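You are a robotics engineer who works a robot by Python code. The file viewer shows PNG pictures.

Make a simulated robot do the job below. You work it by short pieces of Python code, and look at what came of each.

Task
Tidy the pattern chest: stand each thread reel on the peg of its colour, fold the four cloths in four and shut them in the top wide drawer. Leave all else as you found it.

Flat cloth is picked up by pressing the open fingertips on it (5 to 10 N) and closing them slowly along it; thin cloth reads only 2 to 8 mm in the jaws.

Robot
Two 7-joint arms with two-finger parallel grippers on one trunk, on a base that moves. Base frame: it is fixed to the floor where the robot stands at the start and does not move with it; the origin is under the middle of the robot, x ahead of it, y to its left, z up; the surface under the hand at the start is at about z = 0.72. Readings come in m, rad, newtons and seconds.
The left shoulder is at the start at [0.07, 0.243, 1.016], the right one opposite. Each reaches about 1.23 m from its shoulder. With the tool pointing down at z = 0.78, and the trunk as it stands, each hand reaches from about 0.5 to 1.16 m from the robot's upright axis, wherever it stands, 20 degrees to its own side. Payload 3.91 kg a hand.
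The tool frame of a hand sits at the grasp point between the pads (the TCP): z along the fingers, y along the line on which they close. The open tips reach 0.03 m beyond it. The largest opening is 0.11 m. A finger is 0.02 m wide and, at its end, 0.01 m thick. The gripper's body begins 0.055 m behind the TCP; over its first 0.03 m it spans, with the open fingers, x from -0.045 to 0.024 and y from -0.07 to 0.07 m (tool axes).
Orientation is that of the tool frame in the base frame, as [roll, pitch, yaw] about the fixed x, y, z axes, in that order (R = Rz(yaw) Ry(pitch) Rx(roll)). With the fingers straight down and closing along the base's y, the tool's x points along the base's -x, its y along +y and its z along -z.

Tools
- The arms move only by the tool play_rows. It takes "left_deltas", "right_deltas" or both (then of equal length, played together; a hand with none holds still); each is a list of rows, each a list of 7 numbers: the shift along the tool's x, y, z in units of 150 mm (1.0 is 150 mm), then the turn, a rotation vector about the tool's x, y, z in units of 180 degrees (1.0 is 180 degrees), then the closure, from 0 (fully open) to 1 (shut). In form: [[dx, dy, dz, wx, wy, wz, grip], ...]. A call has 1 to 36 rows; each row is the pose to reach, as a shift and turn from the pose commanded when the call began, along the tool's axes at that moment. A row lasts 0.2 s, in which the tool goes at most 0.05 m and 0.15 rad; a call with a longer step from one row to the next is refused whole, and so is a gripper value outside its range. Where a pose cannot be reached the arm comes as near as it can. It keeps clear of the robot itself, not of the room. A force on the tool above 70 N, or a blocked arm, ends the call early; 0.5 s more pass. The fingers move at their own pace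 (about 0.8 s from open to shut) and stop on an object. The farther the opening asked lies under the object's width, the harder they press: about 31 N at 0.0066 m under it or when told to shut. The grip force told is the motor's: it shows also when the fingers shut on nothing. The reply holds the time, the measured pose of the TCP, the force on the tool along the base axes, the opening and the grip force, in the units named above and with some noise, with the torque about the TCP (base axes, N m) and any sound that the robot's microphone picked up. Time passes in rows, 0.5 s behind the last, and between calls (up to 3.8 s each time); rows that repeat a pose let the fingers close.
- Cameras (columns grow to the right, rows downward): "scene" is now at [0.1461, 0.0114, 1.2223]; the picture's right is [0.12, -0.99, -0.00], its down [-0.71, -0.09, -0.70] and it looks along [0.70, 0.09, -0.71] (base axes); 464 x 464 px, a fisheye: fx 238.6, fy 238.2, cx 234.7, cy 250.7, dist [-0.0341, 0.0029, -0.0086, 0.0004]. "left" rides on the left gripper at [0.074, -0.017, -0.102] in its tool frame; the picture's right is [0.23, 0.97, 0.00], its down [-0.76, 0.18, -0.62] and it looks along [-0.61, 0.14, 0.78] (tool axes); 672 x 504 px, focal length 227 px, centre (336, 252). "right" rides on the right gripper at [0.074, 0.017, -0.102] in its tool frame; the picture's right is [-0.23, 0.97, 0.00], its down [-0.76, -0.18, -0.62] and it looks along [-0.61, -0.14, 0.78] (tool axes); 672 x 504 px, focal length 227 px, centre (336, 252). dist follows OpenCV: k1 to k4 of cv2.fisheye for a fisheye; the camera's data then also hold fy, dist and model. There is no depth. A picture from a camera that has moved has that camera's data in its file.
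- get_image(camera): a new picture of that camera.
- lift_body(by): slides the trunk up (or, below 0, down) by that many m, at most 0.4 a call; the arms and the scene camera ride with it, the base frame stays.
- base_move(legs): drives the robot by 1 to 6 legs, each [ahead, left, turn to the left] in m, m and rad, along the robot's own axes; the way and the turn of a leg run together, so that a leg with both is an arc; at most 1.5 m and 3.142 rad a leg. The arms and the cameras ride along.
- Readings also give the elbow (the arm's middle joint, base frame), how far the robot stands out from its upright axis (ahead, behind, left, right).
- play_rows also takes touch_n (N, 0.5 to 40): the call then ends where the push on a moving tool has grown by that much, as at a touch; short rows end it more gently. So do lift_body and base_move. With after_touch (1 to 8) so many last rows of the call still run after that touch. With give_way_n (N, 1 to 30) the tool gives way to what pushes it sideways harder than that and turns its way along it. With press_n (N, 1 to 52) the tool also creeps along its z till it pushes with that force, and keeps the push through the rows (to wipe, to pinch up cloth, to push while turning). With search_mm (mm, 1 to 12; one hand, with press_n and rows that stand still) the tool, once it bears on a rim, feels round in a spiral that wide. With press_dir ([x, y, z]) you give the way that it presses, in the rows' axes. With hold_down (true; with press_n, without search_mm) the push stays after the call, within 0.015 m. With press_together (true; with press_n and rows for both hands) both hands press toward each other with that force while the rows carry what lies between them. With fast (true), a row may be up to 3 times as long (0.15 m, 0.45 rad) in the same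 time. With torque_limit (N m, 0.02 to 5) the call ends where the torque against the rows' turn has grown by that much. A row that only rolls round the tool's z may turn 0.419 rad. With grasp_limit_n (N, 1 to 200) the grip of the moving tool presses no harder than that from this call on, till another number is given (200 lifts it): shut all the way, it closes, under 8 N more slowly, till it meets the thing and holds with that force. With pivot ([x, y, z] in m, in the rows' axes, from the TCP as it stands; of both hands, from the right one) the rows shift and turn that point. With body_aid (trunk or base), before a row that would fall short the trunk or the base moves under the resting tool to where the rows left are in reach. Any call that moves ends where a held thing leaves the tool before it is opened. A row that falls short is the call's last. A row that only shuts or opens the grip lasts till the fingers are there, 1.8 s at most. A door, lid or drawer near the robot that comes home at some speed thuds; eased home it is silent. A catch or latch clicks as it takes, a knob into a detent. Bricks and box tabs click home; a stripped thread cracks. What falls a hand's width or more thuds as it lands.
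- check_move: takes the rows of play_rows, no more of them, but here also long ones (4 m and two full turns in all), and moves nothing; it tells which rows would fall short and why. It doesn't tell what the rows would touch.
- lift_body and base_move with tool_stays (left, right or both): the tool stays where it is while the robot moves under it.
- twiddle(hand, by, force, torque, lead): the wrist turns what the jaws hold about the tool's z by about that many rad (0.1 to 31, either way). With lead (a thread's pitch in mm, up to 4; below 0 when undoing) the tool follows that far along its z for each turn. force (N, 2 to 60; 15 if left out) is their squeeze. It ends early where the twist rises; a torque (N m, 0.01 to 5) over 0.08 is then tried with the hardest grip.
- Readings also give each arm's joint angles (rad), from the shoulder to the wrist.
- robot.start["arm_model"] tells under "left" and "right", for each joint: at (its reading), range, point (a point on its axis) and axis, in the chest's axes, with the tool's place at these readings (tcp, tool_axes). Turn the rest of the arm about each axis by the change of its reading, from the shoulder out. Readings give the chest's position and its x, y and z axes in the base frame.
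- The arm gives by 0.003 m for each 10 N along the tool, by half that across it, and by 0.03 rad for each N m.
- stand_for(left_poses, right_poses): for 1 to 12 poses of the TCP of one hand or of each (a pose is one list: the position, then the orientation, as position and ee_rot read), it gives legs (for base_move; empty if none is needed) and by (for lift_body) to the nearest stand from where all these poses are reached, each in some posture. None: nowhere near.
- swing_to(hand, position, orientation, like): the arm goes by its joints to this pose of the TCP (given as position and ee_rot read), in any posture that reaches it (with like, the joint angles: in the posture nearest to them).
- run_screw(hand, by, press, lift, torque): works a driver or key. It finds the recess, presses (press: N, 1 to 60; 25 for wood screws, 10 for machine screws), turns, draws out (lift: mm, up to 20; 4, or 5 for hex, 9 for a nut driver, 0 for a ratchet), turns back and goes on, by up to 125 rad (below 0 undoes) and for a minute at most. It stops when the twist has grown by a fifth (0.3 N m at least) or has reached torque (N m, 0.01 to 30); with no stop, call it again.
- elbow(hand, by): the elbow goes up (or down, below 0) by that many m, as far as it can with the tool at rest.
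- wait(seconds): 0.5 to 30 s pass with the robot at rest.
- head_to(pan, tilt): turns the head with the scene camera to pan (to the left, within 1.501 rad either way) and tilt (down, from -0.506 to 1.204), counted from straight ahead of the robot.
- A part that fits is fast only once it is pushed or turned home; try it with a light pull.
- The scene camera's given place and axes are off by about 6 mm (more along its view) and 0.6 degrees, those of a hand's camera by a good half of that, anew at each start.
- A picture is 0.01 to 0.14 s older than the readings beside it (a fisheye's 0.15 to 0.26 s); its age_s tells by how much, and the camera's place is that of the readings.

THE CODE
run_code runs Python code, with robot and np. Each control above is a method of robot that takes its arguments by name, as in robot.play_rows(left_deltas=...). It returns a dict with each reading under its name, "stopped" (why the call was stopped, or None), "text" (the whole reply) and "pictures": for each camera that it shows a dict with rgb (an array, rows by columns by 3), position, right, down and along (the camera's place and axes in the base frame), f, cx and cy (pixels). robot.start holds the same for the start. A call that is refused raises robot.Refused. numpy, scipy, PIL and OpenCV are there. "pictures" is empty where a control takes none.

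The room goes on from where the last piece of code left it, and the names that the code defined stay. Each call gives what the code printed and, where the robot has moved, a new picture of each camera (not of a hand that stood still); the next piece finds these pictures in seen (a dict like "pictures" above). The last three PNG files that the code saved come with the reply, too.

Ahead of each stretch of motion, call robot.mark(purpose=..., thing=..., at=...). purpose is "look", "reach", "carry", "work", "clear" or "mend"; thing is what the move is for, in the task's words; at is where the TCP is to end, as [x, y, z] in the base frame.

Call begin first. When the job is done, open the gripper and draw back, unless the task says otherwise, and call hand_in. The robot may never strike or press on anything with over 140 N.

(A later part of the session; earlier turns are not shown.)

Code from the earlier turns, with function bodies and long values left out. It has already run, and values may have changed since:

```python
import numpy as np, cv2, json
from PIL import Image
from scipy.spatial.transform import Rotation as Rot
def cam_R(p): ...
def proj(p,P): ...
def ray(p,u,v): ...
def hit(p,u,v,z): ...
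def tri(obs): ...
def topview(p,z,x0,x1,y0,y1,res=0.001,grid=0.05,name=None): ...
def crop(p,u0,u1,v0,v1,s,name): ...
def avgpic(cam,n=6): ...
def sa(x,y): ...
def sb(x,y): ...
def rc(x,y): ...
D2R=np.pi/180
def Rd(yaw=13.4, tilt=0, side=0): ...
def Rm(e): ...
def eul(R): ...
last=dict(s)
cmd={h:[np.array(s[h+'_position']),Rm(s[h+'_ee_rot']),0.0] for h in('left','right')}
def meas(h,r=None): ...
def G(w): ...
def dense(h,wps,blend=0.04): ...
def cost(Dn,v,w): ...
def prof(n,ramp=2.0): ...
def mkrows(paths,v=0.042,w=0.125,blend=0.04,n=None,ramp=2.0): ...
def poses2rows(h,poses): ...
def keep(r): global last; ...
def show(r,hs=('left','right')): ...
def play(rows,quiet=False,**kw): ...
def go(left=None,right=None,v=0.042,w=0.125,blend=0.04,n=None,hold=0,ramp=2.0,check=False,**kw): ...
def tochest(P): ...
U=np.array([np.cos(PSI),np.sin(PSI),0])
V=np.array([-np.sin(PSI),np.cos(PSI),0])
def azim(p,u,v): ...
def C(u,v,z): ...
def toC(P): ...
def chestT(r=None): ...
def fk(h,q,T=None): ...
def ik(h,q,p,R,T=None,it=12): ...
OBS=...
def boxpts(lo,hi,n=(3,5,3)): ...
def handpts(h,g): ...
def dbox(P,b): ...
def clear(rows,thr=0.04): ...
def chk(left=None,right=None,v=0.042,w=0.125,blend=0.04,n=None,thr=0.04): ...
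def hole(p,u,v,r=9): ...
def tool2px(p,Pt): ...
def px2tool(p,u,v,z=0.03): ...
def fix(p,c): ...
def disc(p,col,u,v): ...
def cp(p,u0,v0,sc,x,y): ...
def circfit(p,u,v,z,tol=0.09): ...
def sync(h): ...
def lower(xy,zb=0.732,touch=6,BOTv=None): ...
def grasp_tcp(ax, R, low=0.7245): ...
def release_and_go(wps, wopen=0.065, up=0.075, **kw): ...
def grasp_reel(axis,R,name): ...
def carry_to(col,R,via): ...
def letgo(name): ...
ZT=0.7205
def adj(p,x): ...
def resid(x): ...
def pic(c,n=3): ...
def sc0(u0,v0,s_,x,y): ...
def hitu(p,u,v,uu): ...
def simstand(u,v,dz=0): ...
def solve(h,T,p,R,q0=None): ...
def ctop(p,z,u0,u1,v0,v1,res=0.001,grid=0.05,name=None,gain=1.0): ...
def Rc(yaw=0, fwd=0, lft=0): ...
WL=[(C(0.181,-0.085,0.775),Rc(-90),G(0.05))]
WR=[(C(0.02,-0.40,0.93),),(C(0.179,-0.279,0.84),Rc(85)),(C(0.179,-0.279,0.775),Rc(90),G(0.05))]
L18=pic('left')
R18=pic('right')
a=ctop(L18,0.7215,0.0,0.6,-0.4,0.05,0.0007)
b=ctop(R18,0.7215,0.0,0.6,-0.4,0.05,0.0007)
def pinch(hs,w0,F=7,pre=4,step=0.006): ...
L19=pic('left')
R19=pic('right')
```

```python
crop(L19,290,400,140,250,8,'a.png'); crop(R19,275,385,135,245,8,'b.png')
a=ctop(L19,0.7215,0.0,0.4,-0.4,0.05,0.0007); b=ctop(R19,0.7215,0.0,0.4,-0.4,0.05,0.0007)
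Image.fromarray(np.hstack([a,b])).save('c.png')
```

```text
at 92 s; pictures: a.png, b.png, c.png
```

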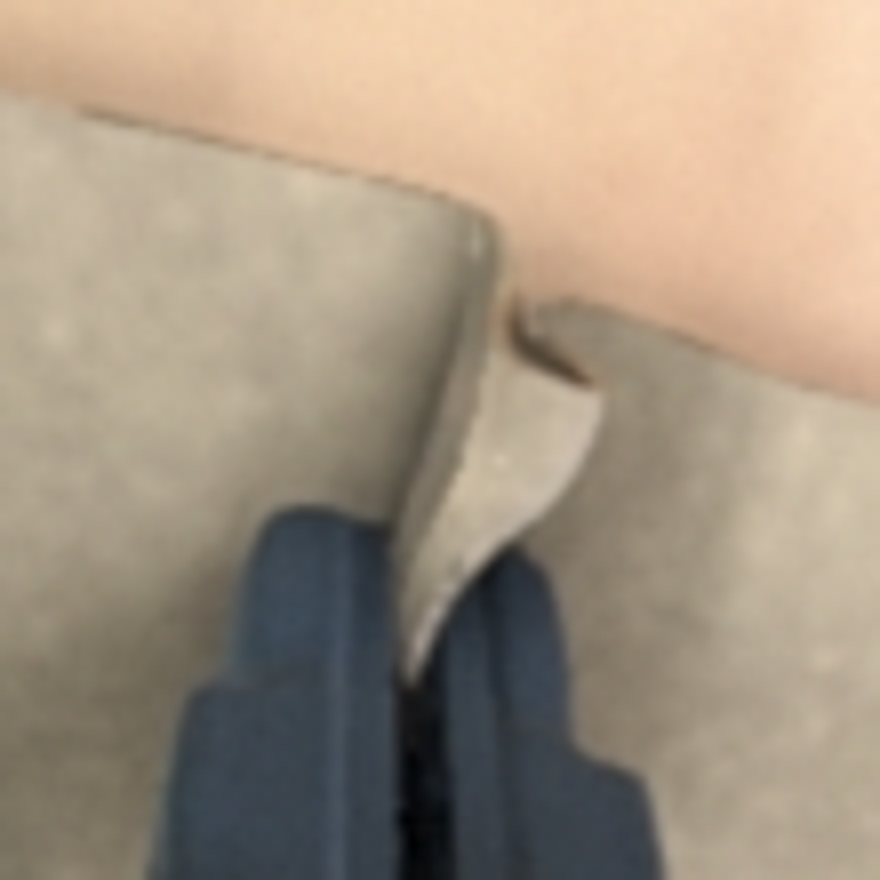

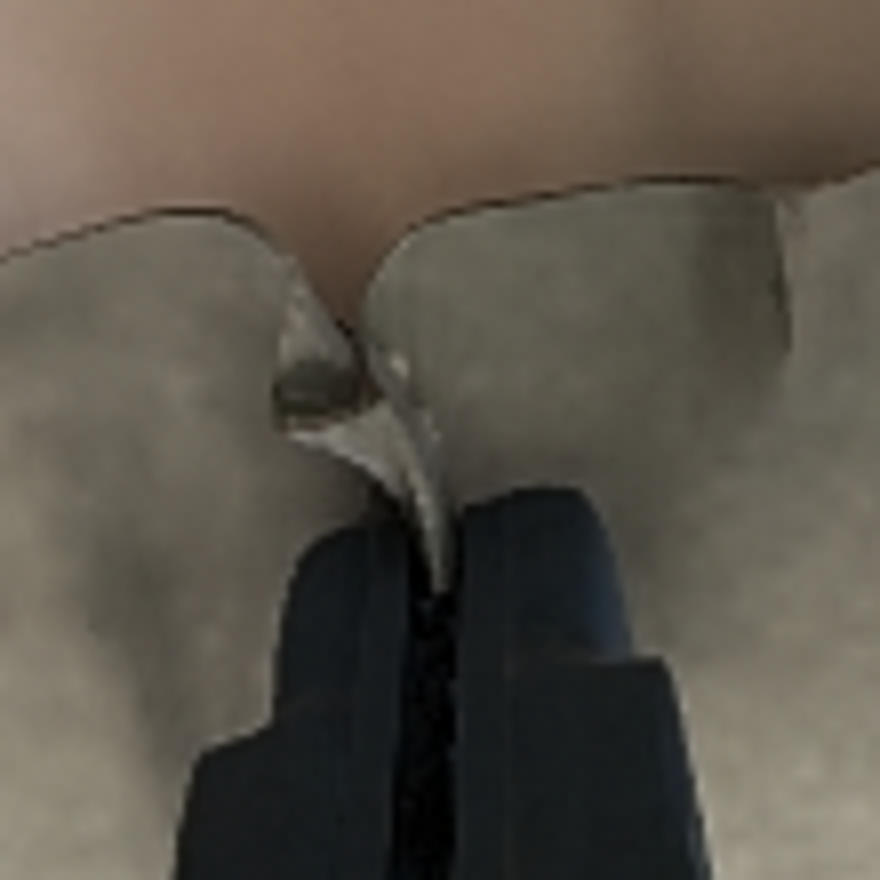

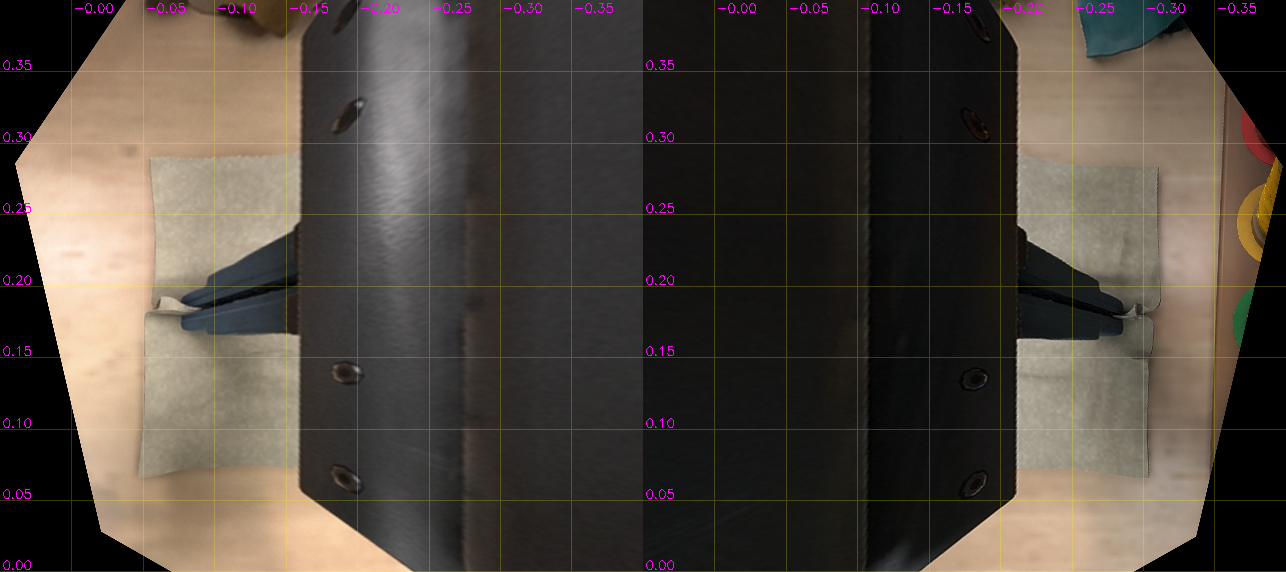

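```python
sync('left'); sync('right')
robot.mark(purpose="work",thing="beige cloth: fold in half",at=C(0.22,-0.083,0.875).round(4).tolist())
r=go(left=[(C(0.185,-0.085,0.79),Rc(-90)),(C(0.22,-0.084,0.875),)],right=[(C(0.182,-0.277,0.79),Rc(90)),(C(0.22,-0.278,0.875),)],v=0.018)
L20=pic('left'); R20=pic('right'); S3=pic('scene',5)
crop(S3,210,350,150,290,8,'a.png')
```

```text
t 94.2 stopped: None
  left [ 0.7405 -0.0251  0.872 ] err [-1.  -0.4 -3. ] rot err [-0.24  0.04  0.13] F [0.5, -1.0, 0.2] open 0.0022 gf 30.9
  right [ 0.7852 -0.213   0.8723] err [-1.2  0.4 -2.7] rot err [-0.11 -0.05 -0.  ] F [-0.7, 1.1, 0.4] open 0.0022 gf 30.5
  > left joints allow a turn about the tool's z of: [2.618, -3.316]
  > right joints allow a turn about the tool's z of: [3.84, -2.269]
  > stops so far: 1, the hardest at 94 N
at 95 s; pictures: scene, right, left, a.png
```

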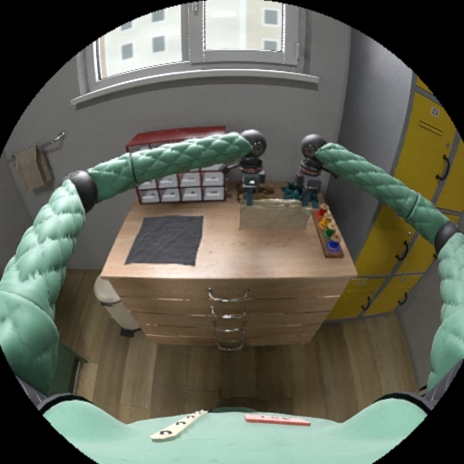

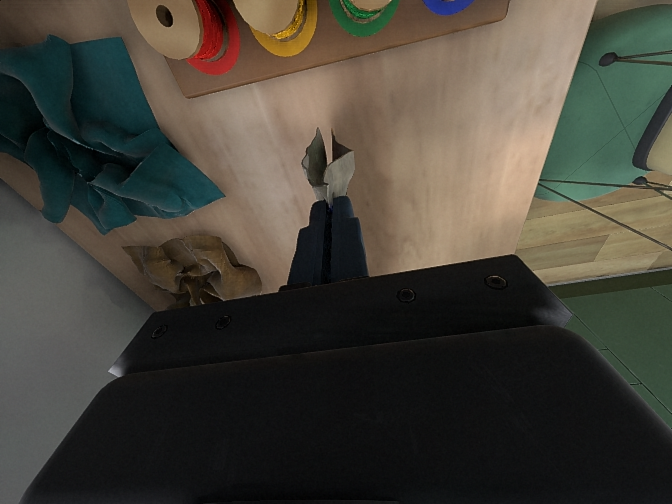

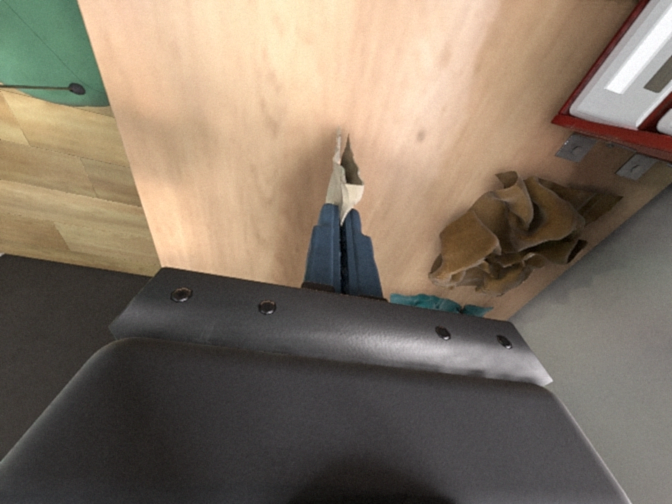

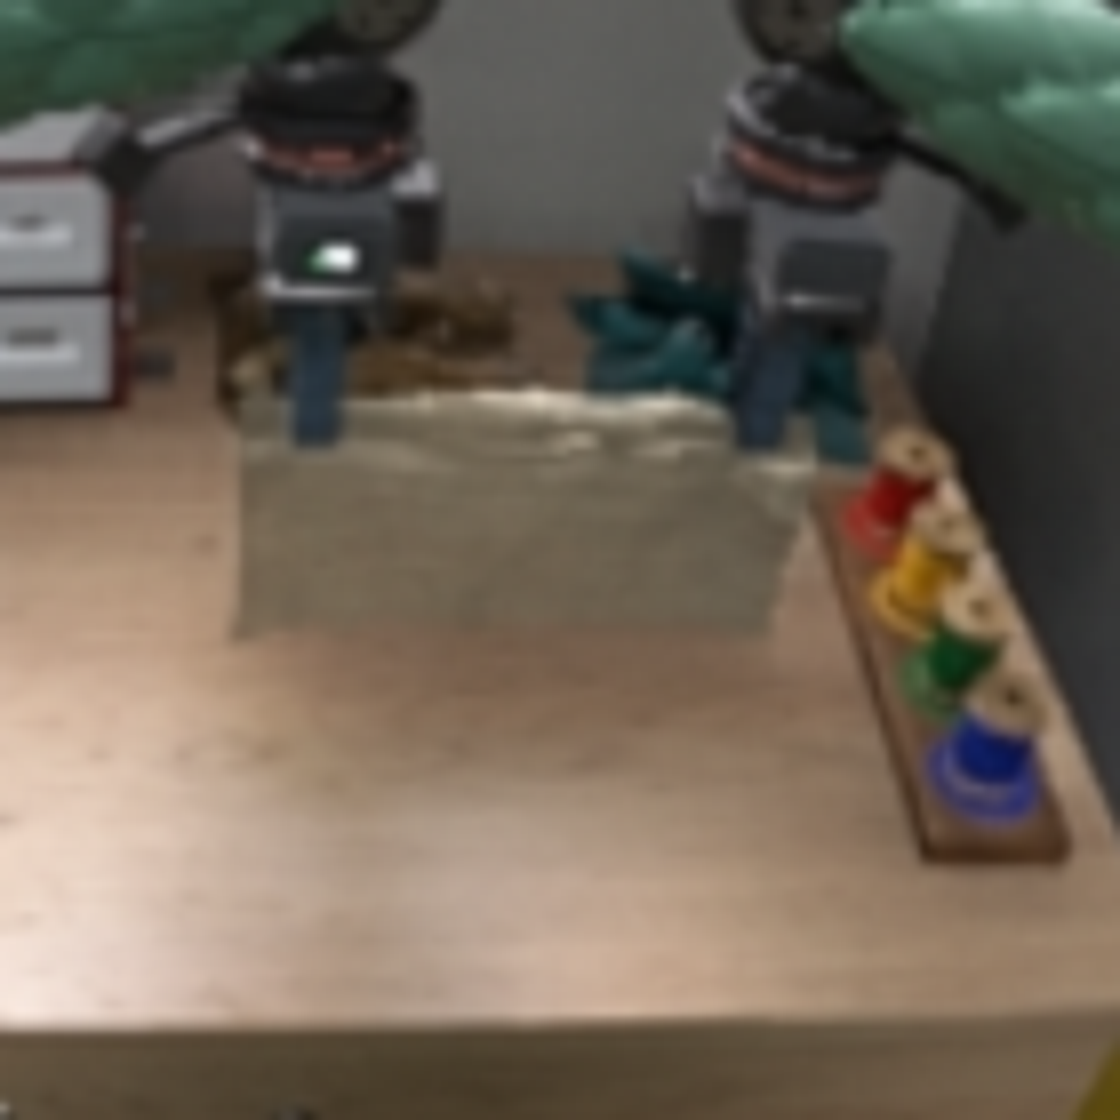

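```python
def TP(u,v,h,R,g=None):
    # pose whose fingertips' middle is at (u,v), h over the chest top
    return (C(u,v,ZT+h)-0.03*R[:,2],R,g)
OBS['pegs']=([0.09,-0.43,0.7],[0.33,-0.365,0.79])
def laywp(v,yaw,u0,h0,u1):
    return [TP(u0-0.02,v,h0-0.014,Rc(yaw,3)),TP((u0+u1)/2-0.005,v,h0*0.45,Rc(yaw,20)),TP(u1+0.02,v,0.014,Rc(yaw,38)),TP(u1,v,0.009,Rc(yaw,40))]
sync('left'); sync('right')
WL=laywp(-0.084,-90,0.22,0.121,0.07); WR=laywp(-0.278,90,0.22,0.121,0.07)
chk(left=WL,right=WR,thr=0.03)
```

```text
8 rows: every row is in reach
   left end q [ 1.37  0.42 -1.81  2.09  0.56 -1.53  0.24] elbow [0.385 0.392 1.001]
   right end q [ 0.97  1.08 -1.38  2.28  0.46 -1.27 -0.25] elbow [ 0.398 -0.768  0.952]
  close: {('left', 'fing', 'chest'): (0.001, 7), ('right', 'fing', 'chest'): (0.001, 7)}
at 95 s; pictures: scene
```

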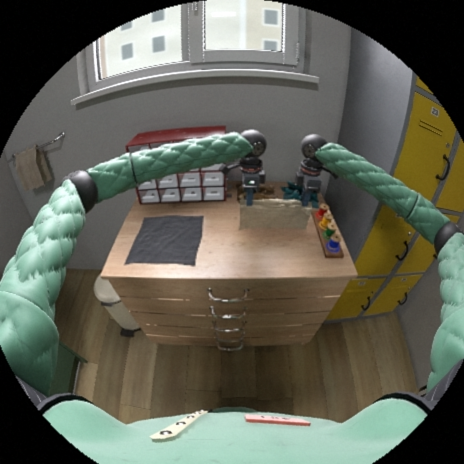

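```python
def laywp(v,yaw,u0,h0,u1):
    return [TP(u0-0.02,v,h0-0.014,Rc(yaw,3)),TP((u0+u1)/2-0.005,v,h0*0.47,Rc(yaw,20)),TP(u1+0.02,v,0.018,Rc(yaw,38)),TP(u1,v,0.014,Rc(yaw,40))]
WL=laywp(-0.084,-90,0.22,0.121,0.075); WR=laywp(-0.278,90,0.22,0.121,0.075)
robot.mark(purpose="work",thing="beige cloth: fold in half",at=WL[-1][0].round(4).tolist())
r=go(left=WL,right=WR,v=0.017,w=0.07,blend=0.02)
L21=pic('left'); R21=pic('right'); S4=pic('scene',5)
crop(S4,210,350,170,310,8,'a.png')
```

```text
t 98.5 stopped: None
  left [ 0.5813 -0.0615  0.7563] err [-0.4  1.3 -1.2] rot err [ 0.58  0.05 -0.21] F [1.1, -1.8, 0.2] open 0.0022 gf 30.5
  right [ 0.6271 -0.2512  0.7563] err [ 0.5  0.3 -1.2] rot err [-0.15 -0.12  0.28] F [-0.4, 2.1, 0.2] open 0.0022 gf 30.8
  > left joints allow a turn about the tool's z of: [4.014, -4.014]
  > right joints allow a turn about the tool's z of: [4.712, -3.316]
  > stops so far: 1, the hardest at 94 N
at 98 s; pictures: scene, right, left, a.png
```

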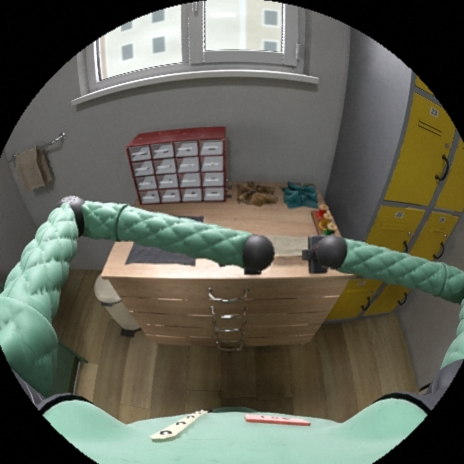

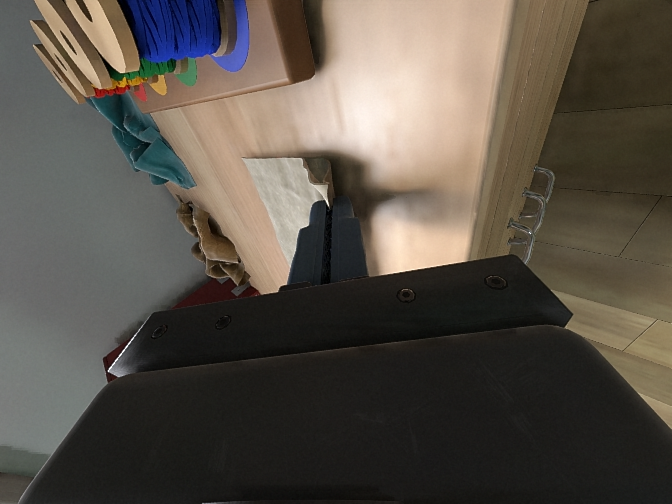

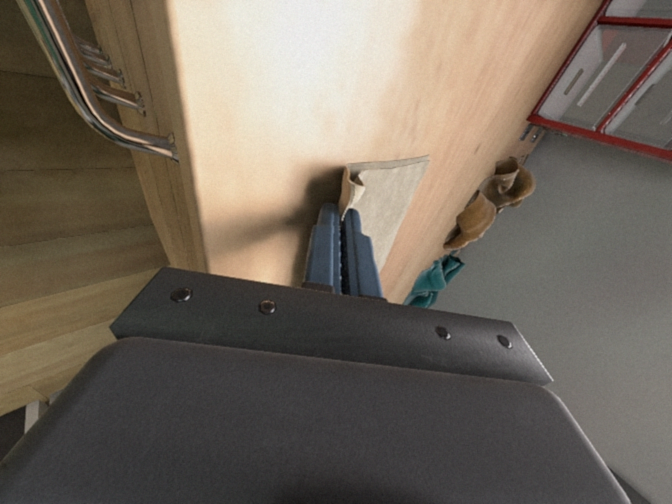

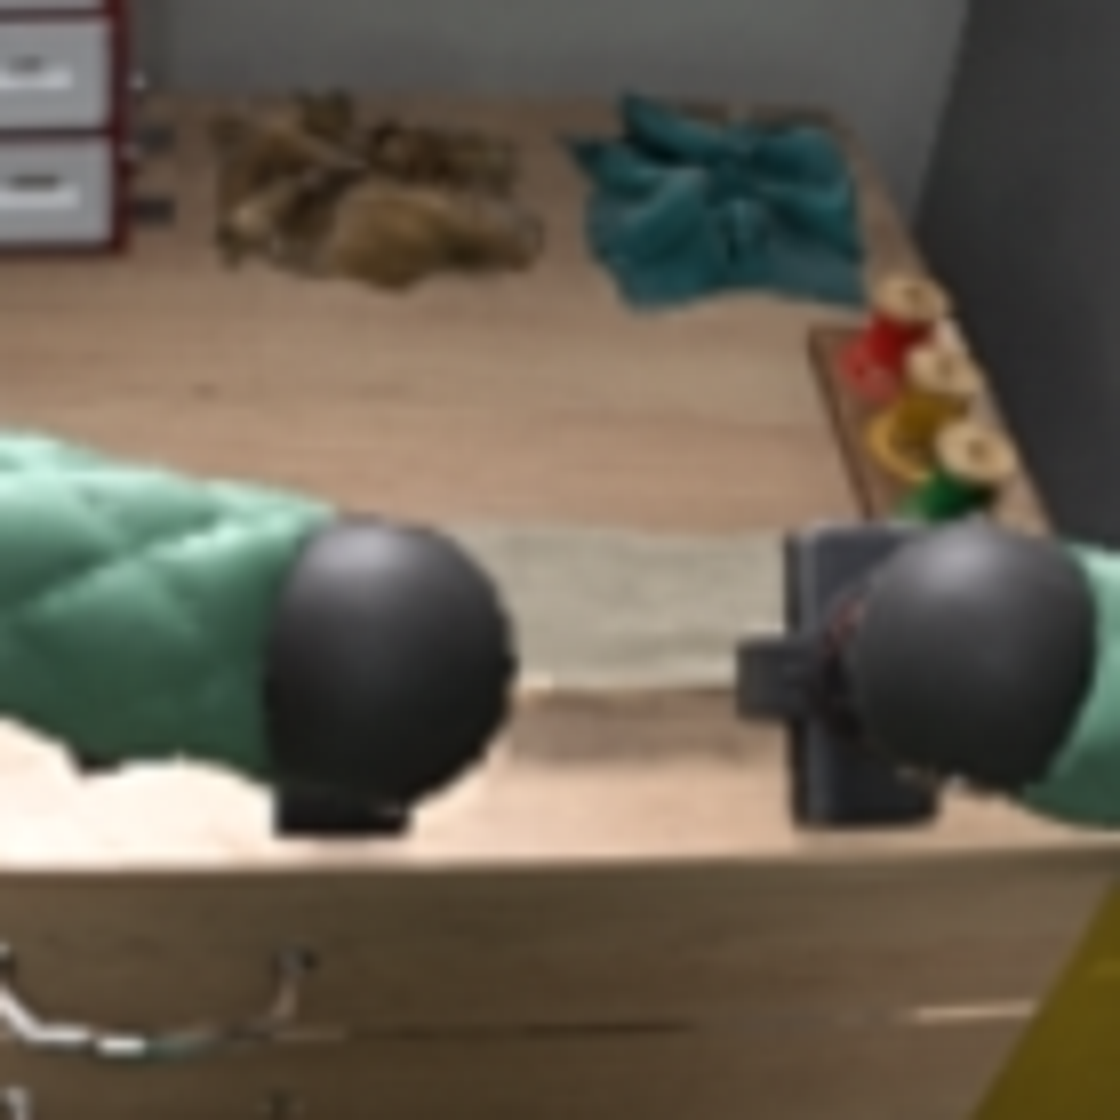

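```python
def release(hs,w=0.02,back=None,up=None,n_open=1):
    for h in hs: sync(h)
    play({h:np.array([np.r_[np.zeros(6),G(w)]]*n_open) for h in hs},quiet=True)
robot.mark(purpose="clear",thing="beige cloth",at=C(0.04,-0.05,0.85).round(3).tolist())
release(['left','right'],0.018)
def wd(v,yaw,u1): return [TP(u1-0.035,v,0.03,Rc(yaw,40)),TP(u1-0.02,v+0.03,0.10,Rc(yaw,20),G(0.035))]
r=go(left=wd(-0.084,-90,0.075),right=wd(-0.278,90,0.075),v=0.025,blend=0.02)
L22=pic('left'); R22=pic('right')
a=ctop(L22,0.7225,0.0,0.3,-0.4,0.05,0.0007); b=ctop(R22,0.7225,0.0,0.3,-0.4,0.05,0.0007)
Image.fromarray(np.hstack([a,b])).save('a.png')
```

```text
t 101.6 stopped: None
  left [ 0.564  -0.0353  0.8489] err [-0.   0.9  0.2] rot err [-0.2  -0.14 -0.21] F [0.6, 0.5, 0.3] open 0.0342 gf 0.1
  right [ 0.6091 -0.2257  0.8485] err [ 0.1 -0.8 -0.2] rot err [ 0.11  0.05 -0.18] F [-0.1, -0.1, -0.1] open 0.0342 gf 0.0
  > left joints allow a turn about the tool's z of: [3.316, -3.316]
  > right joints allow a turn about the tool's z of: [3.665, -2.793]
  > stops so far: 1, the hardest at 94 N
at 102 s; pictures: scene, right, left, a.png
```

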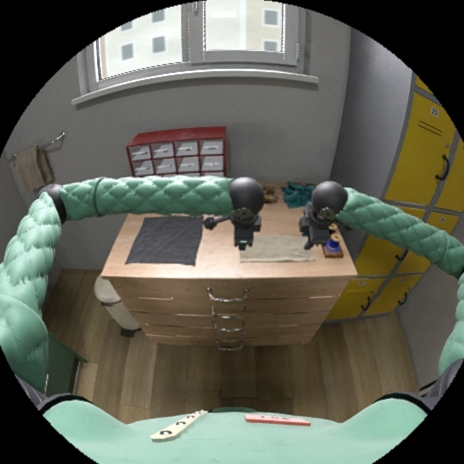

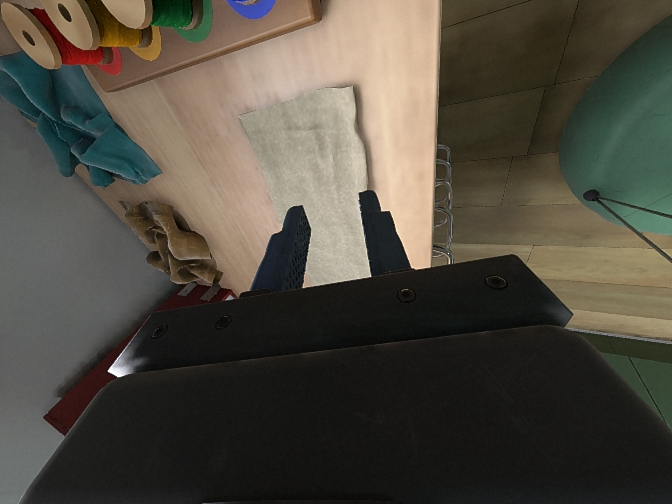

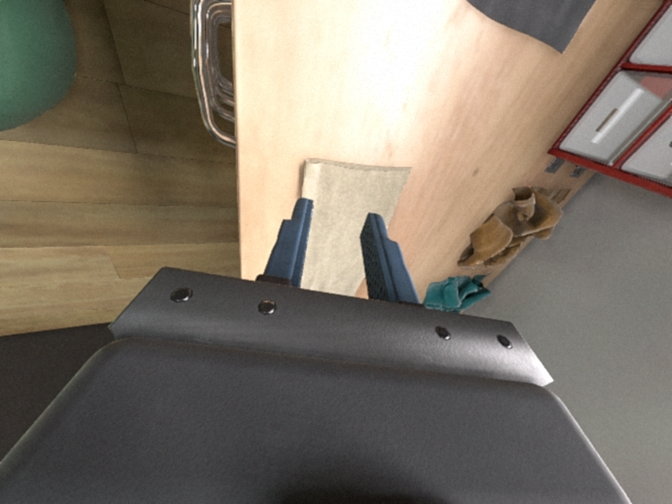

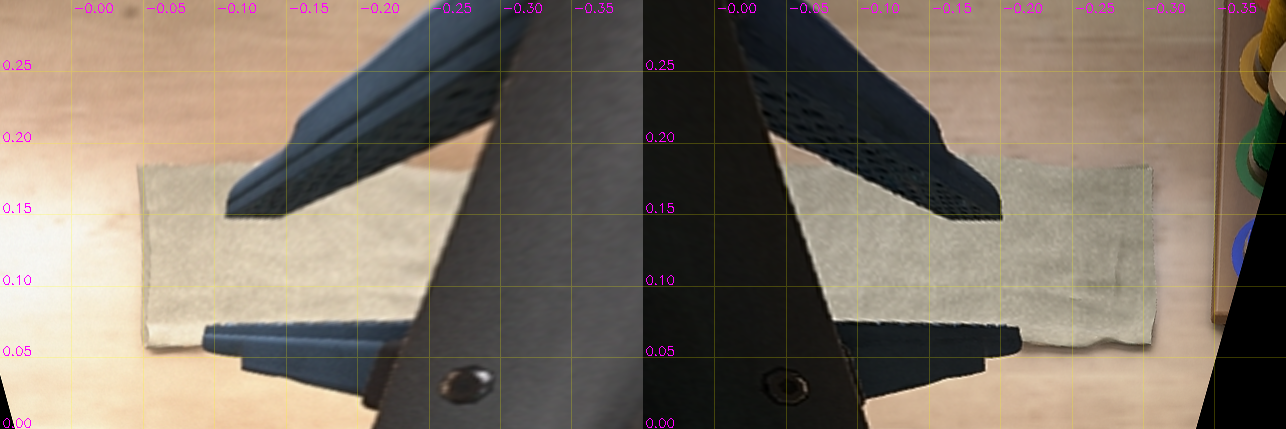

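```python
sync('left'); sync('right')
WL=[(C(0.182,0.315,0.83),Rc(-90),G(0.05)),(C(0.182,0.315,0.757),)]
WR=[(C(0.177,0.122,0.83),Rc(90),G(0.05)),(C(0.177,0.122,0.757),)]
chk(left=WL,right=WR,thr=0.04)
robot.mark(purpose="reach",thing="dark cloth",at=C(0.182,0.315,0.751).round(4).tolist())
r=go(left=WL,right=WR,blend=0.06,v=0.038,ramp=3)
L23=pic('left'); R23=pic('right')
a=ctop(L23,0.7215,0.0,0.4,0.0,0.45,0.0007); b=ctop(R23,0.7215,0.0,0.4,0.0,0.45,0.0007)
Image.fromarray(np.hstack([a,b])).save('a.png')
print(toC(meas('left')[0]),toC(meas('right')[0]))
```

```text
13 rows: every row is in reach
   left end q [ 1.39  0.95 -1.63  1.72  1.43 -1.38 -0.79] elbow [0.176 0.58  1.047]
   right end q [ 1.19  0.19 -1.37  1.46  1.19 -1.65 -0.35] elbow [ 0.559 -0.325  0.919]
  close: {('left', 'fing', 'chest'): (0.006, 12), ('right', 'fing', 'chest'): (0.006, 12)}
t 105.8 stopped: None
  left [0.6112 0.3539 0.7563] err [-0.8 -0.7 -0.7] rot err [-0.3   0.02 -0.1 ] F [0.1, 0.1, 0.1] open 0.0502 gf 0.1
  right [0.6525 0.1653 0.7569] err [ 0.6 -0.4 -0.1] rot err [ 0.02 -0.09 -0.18] F [0.0, -0.1, 0.3] open 0.0504 gf 0.1
  > left joints allow a turn about the tool's z of: [2.094, -3.84]
  > right joints allow a turn about the tool's z of: [3.491, -2.618]
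  > stops so far: 1, the hardest at 94 N
[0.18101557 0.31451234 0.7563    ] [0.17748356 0.12147563 0.7569    ]
at 106 s; pictures: scene, right, left, a.png
```

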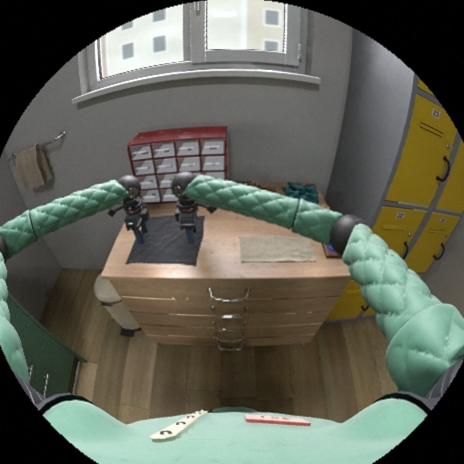

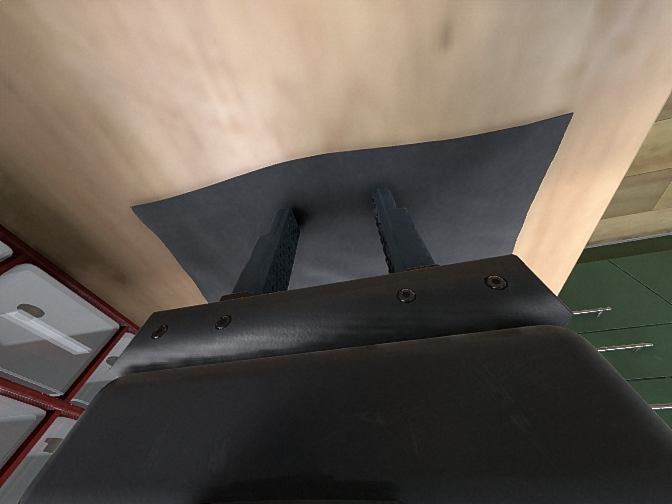

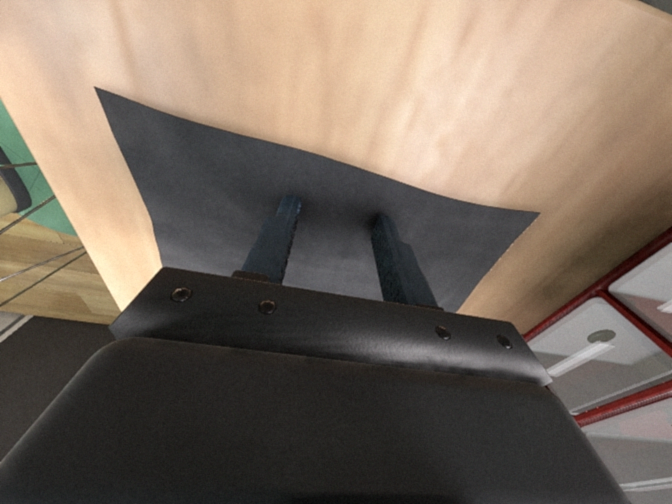

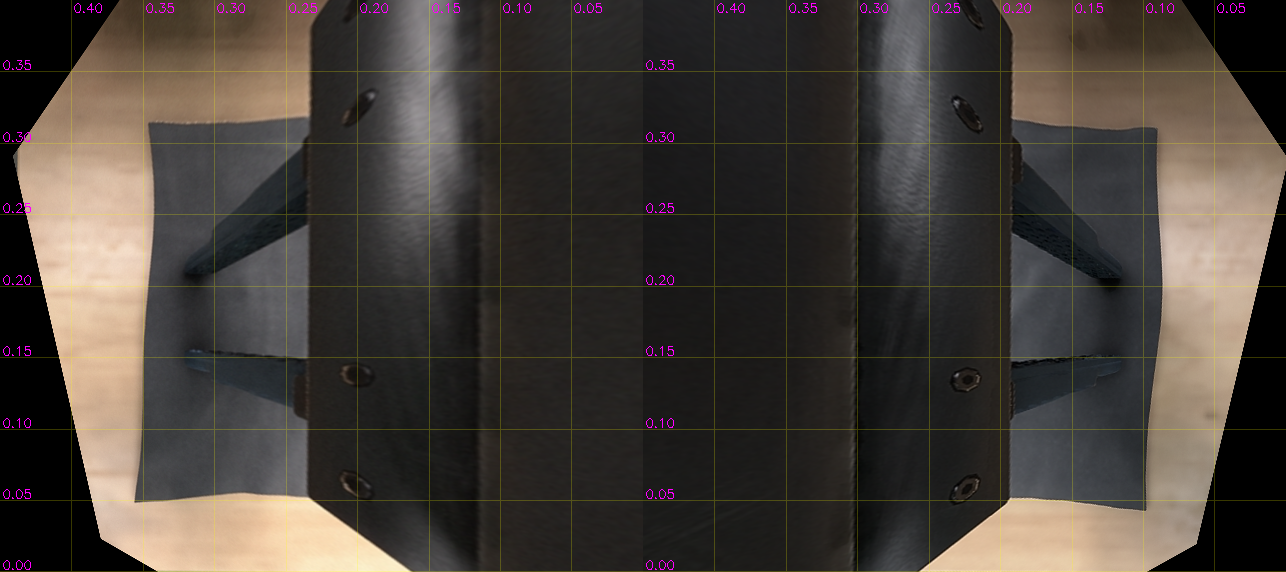

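```python
robot.mark(purpose="work",thing="dark cloth: pinch up its middle line",at=C(0.181,0.315,0.751).round(4).tolist())
sync('left'); sync('right')
r=pinch(['left','right'],0.05,pre=3)
L24=pic('left'); R24=pic('right')
a=ctop(L24,0.7215,0.0,0.4,0.0,0.45,0.0007,gain=1.3); b=ctop(R24,0.7215,0.0,0.4,0.0,0.45,0.0007,gain=1.3)
Image.fromarray(np.hstack([a,b])).save('a.png')
```

```text
t 114.5 stopped: None
  left [0.6118 0.3541 0.7512] err [0. 0. 0.] rot err [ 0.07 -0.05  0.11] F [-0.8, -0.1, 7.6] open 0.0069 gf 19.3
  right [0.6525 0.1654 0.7516] err [0. 0. 0.] rot err [0.1  0.09 0.  ] F [-0.1, -0.2, 5.8] open 0.0038 gf 4.9
  > left joints allow a turn about the tool's z of: [2.094, -3.84]
  > right joints allow a turn about the tool's z of: [3.665, -2.618]
  > stops so far: 1, the hardest at 94 N
at 115 s; pictures: scene, right, left, a.png
```

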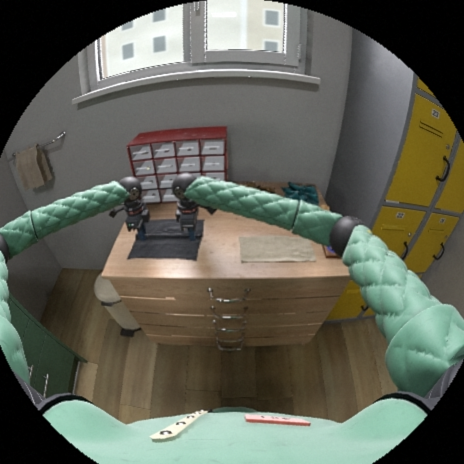

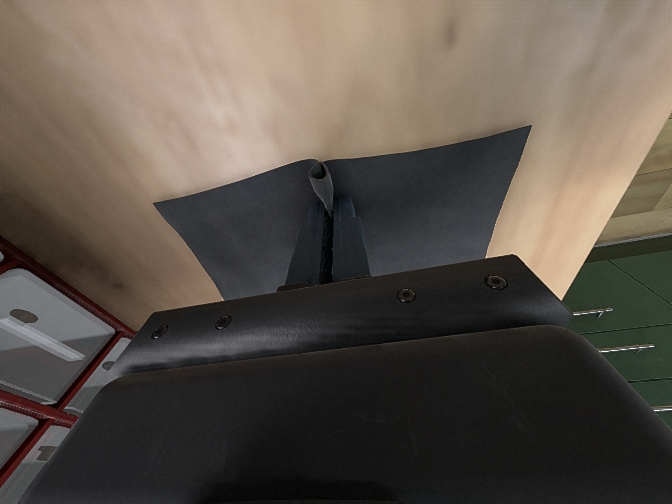

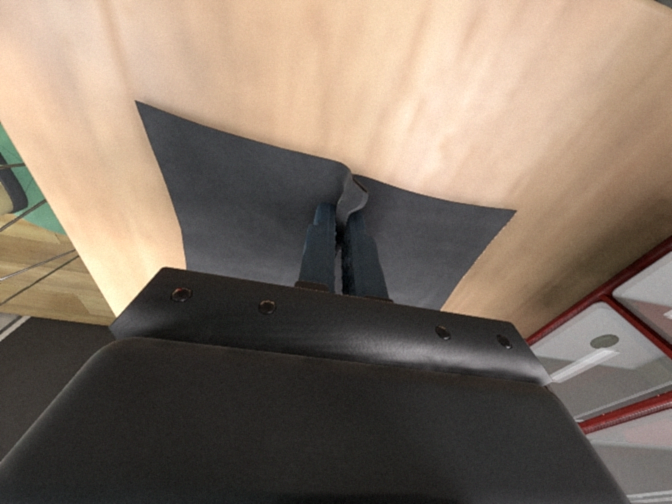

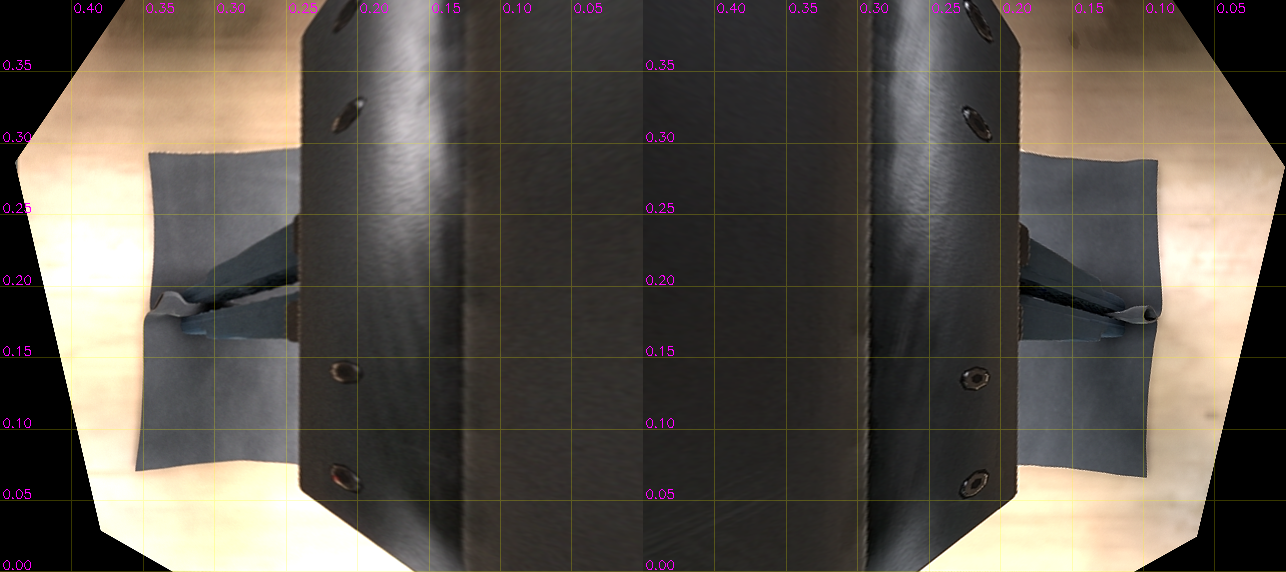

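```python
r=robot.get_image(camera='left'); print(r['text'])
print(last['text'])
```

```text
taken
time_s: 114.5
left_position: [0.6118, 0.3541, 0.7512]
left_ee_rot: [3.142, 0.004, 1.805]
left_contact_force: [-0.8, -0.1, 7.6]
left_mean force: [-0.14, -0.82, 6.47]
left_wrist_torque: [0.03, 0.06, 0.01]
left_opening: 0.0069
left_gripper_force: 19.3
left_joint angles: [1.374, 0.956, -1.609, 1.742, 1.415, -1.388, -0.766]
left_elbow: [0.171, 0.583, 1.043]
right_position: [0.6525, 0.1654, 0.7516]
right_ee_rot: [3.142, 0.002, -1.34]
right_contact_force: [-0.1, -0.2, 5.8]
right_mean force: [-0.26, -0.46, 6.55]
right_wrist_torque: [0.08, -0.04, 0.0]
right_opening: 0.0038
right_gripper_force: 4.9
right_joint angles: [1.187, 0.204, -1.36, 1.494, 1.178, -1.656, -0.337]
right_elbow: [0.558, -0.331, 0.918]
left joints allow a turn about the tool's z of: [2.094, -3.84]
right joints allow a turn about the tool's z of: [3.665, -2.618]
trunk travel left (down, up): [-0.557, 0.383]
robot x, y, heading: [-0.0734, -0.1543, 0.234]
stands out: [0.84, 0.27, 0.75, 0.4]
chest position: [-0.0615, -0.1495, 1.1109]
chest axes: [[0.973, 0.2305, -0.0092], [-0.2306, 0.9731, -0.003], [0.0082, 0.005, 1.0]]
head pan, tilt: [0.0, 0.798]
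stops so far: 1, the hardest at 94 N
at 115 s; pictures: none, as the robot has not moved
```

```python
r=keep(robot.wait(seconds=0.5)); show(r)
if min(r['left_gripper_force'],r['right_gripper_force'])>25:
    sync('left'); sync('right')
    robot.mark(purpose="work",thing="dark cloth: fold in half",at=C(0.22,0.315,0.875).round(4).tolist())
    r=go(left=[(C(0.185,0.315,0.79),Rc(-90)),(C(0.22,0.3155,0.873),)],right=[(C(0.182,0.1215,0.79),Rc(90)),(C(0.22,0.121,0.873),)],v=0.018)
```

```text
t 115.0 stopped: None
  left [0.6118 0.3541 0.7512] err [0. 0. 0.] rot err [ 0.07 -0.05  0.11] F [-0.7, 0.1, 6.6] open 0.0069 gf 19.2
  right [0.6525 0.1655 0.7516] err [0.  0.1 0. ] rot err [0.1  0.09 0.  ] F [0.0, -0.5, 6.2] open 0.0038 gf 4.4
  > stops so far: 1, the hardest at 94 N
at 115 s; pictures: scene
```

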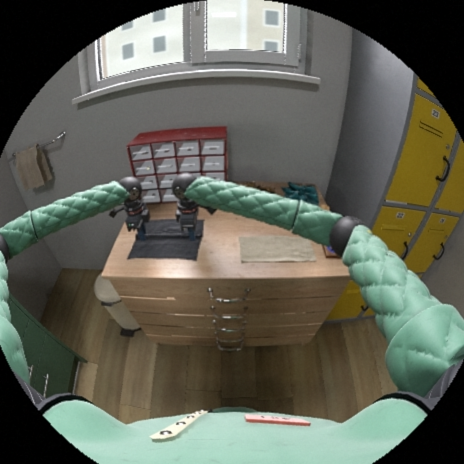

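```python
sync('left'); sync('right')
r=play({h:np.array([np.r_[np.zeros(6),1.0]]) for h in('left','right')})
if min(r['left_gripper_force'],r['right_gripper_force'])>25:
    sync('left'); sync('right')
    robot.mark(purpose="work",thing="dark cloth: fold in half",at=C(0.22,0.315,0.875).round(4).tolist())
    r=go(left=[(C(0.185,0.315,0.79),Rc(-90)),(C(0.22,0.3155,0.873),)],right=[(C(0.182,0.1215,0.79),Rc(90)),(C(0.22,0.121,0.873),)],v=0.018)
```

```text
t 115.3 stopped: None
  left [0.6118 0.3541 0.7512] err [0. 0. 0.] rot err [0. 0. 0.] F [-0.7, 0.1, 7.0] open 0.0069 gf 19.3
  right [0.6525 0.1655 0.7516] err [0. 0. 0.] rot err [0. 0. 0.] F [0.0, -0.8, 6.2] open 0.0038 gf 4.8
  > left joints allow a turn about the tool's z of: [2.094, -3.84]
  > right joints allow a turn about the tool's z of: [3.665, -2.618]
  > stops so far: 1, the hardest at 94 N
at 115 s; pictures: scene
```

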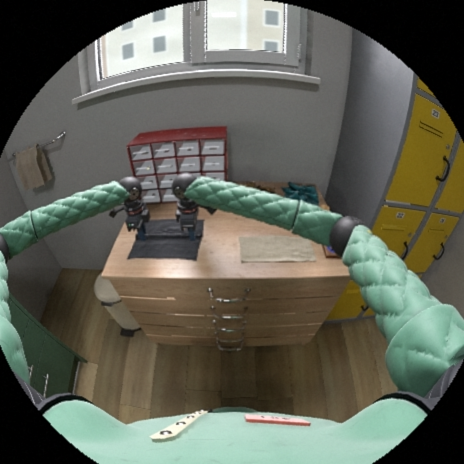

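```python
r=play({h:np.array([np.r_[np.zeros(6),G(0.007)],np.r_[np.zeros(6),1.0]]) for h in('left','right')})
if min(r['left_gripper_force'],r['right_gripper_force'])>15:
    sync('left'); sync('right')
    robot.mark(purpose="work",thing="dark cloth: fold in half",at=C(0.22,0.315,0.875).round(4).tolist())
    r=go(left=[(C(0.185,0.315,0.79),Rc(-90)),(C(0.22,0.3155,0.873),)],right=[(C(0.182,0.1215,0.79),Rc(90)),(C(0.22,0.121,0.873),)],v=0.018)
```

```text
t 122.2 stopped: None
  left [0.6116 0.3537 0.7519] err [-0.2 -0.4  0.7] rot err [-0.21  0.14 -0.  ] F [0.3, -0.1, 0.4] open 0.008 gf 7.1
  right [0.6524 0.165  0.7529] err [-0.1 -0.5  1.3] rot err [-0.28  0.17 -0.06] F [-0.5, 0.2, 1.0] open 0.0022 gf 28.7
  > left joints allow a turn about the tool's z of: [2.094, -3.84]
  > right joints allow a turn about the tool's z of: [3.665, -2.618]
  > stops so far: 1, the hardest at 94 N
at 122 s; pictures: scene
```

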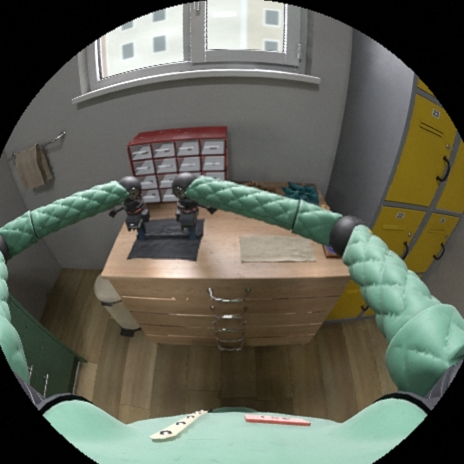

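```python
L25=pic('left'); R25=pic('right')
for p,n,b in((L25,'a.png',(290,400,150,300)),(R25,'b.png',(275,385,140,290))):
    im=(255*(p['rgb'][b[2]:b[3],b[0]:b[1]]/255.)**0.55).astype(np.uint8); Image.fromarray(im).resize((770,1050),Image.BICUBIC).save(n)
print(last['text'])
```

```text
time_s: 122.2
left_position: [0.6116, 0.3537, 0.7519]
left_ee_rot: [-3.138, 0.007, 1.805]
left_contact_force: [0.3, -0.1, 0.4]
left_mean force: [0.17, -0.12, 0.45]
left_wrist_torque: [0.02, 0.05, 0.01]
left_opening: 0.008
left_gripper_force: 7.1
left_joint angles: [1.374, 0.958, -1.607, 1.745, 1.421, -1.389, -0.766]
left_elbow: [0.17, 0.584, 1.043]
right_position: [0.6524, 0.165, 0.7529]
right_ee_rot: [3.138, -0.002, -1.341]
right_contact_force: [-0.5, 0.2, 1.0]
right_mean force: [-0.43, 0.04, 0.81]
right_wrist_torque: [0.0, -0.04, 0.0]
right_opening: 0.0022
right_gripper_force: 28.7
right_joint angles: [1.189, 0.204, -1.358, 1.497, 1.182, -1.662, -0.335]
right_elbow: [0.558, -0.332, 0.919]
left joints allow a turn about the tool's z of: [2.094, -3.84]
right joints allow a turn about the tool's z of: [3.665, -2.618]
trunk travel left (down, up): [-0.556, 0.384]
robot x, y, heading: [-0.0734, -0.1543, 0.234]
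stands out: [0.84, 0.27, 0.75, 0.4]
chest position: [-0.0602, -0.1488, 1.1108]
chest axes: [[0.973, 0.2305, -0.0104], [-0.2306, 0.9731, -0.0034], [0.0094, 0.0057, 0.9999]]
head pan, tilt: [0.0, 0.798]
stops so far: 1, the hardest at 94 N
at 122 s; pictures: a.png, b.png
```

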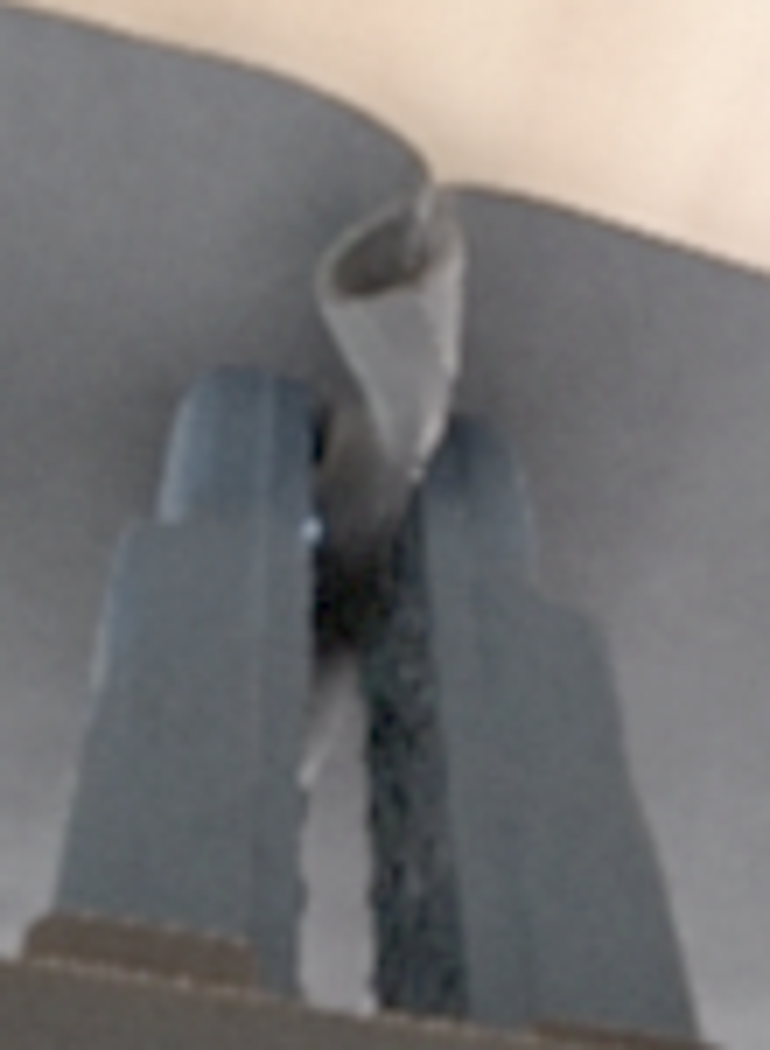

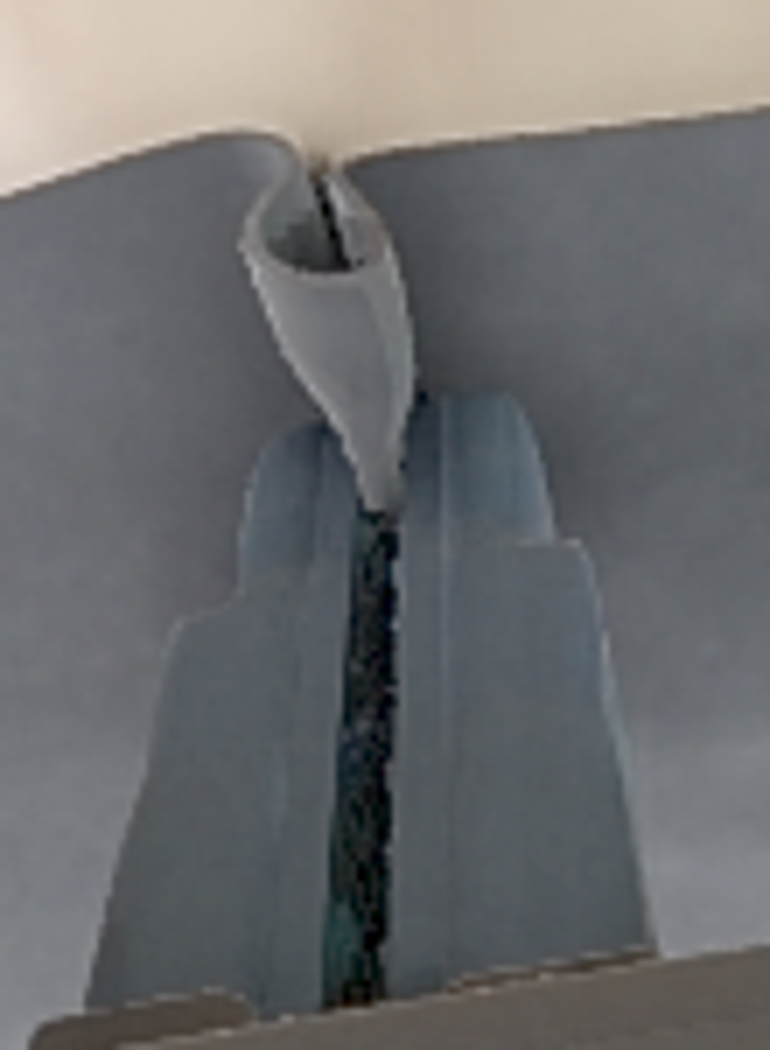

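```python
sync('left'); sync('right')
robot.mark(purpose="work",thing="dark cloth: fold in half",at=C(0.22,0.315,0.875).round(4).tolist())
r=go(left=[(C(0.185,0.315,0.79),Rc(-90)),(C(0.22,0.3155,0.873),)],right=[(C(0.182,0.1215,0.79),Rc(90)),(C(0.22,0.121,0.873),)],v=0.018)
S5=pic('scene',5); crop(S5,100,240,150,290,8,'a.png')
```

```text
t 124.5 stopped: None
  left [0.6482 0.3636 0.8691] err [-0.7 -0.3 -3.9] rot err [ 0.19 -0.29  0.02] F [0.7, -0.2, 0.3] open 0.008 gf 7.3
  right [0.6936 0.1752 0.8689] err [-0.4  0.5 -4.1] rot err [-0.17 -0.25  0.28] F [-0.3, 0.2, 0.2] open 0.0022 gf 28.7
  > left joints allow a turn about the tool's z of: [2.094, -3.84]
  > right joints allow a turn about the tool's z of: [3.491, -2.618]
  > stops so far: 1, the hardest at 94 N
at 125 s; pictures: scene, right, left, a.png
```

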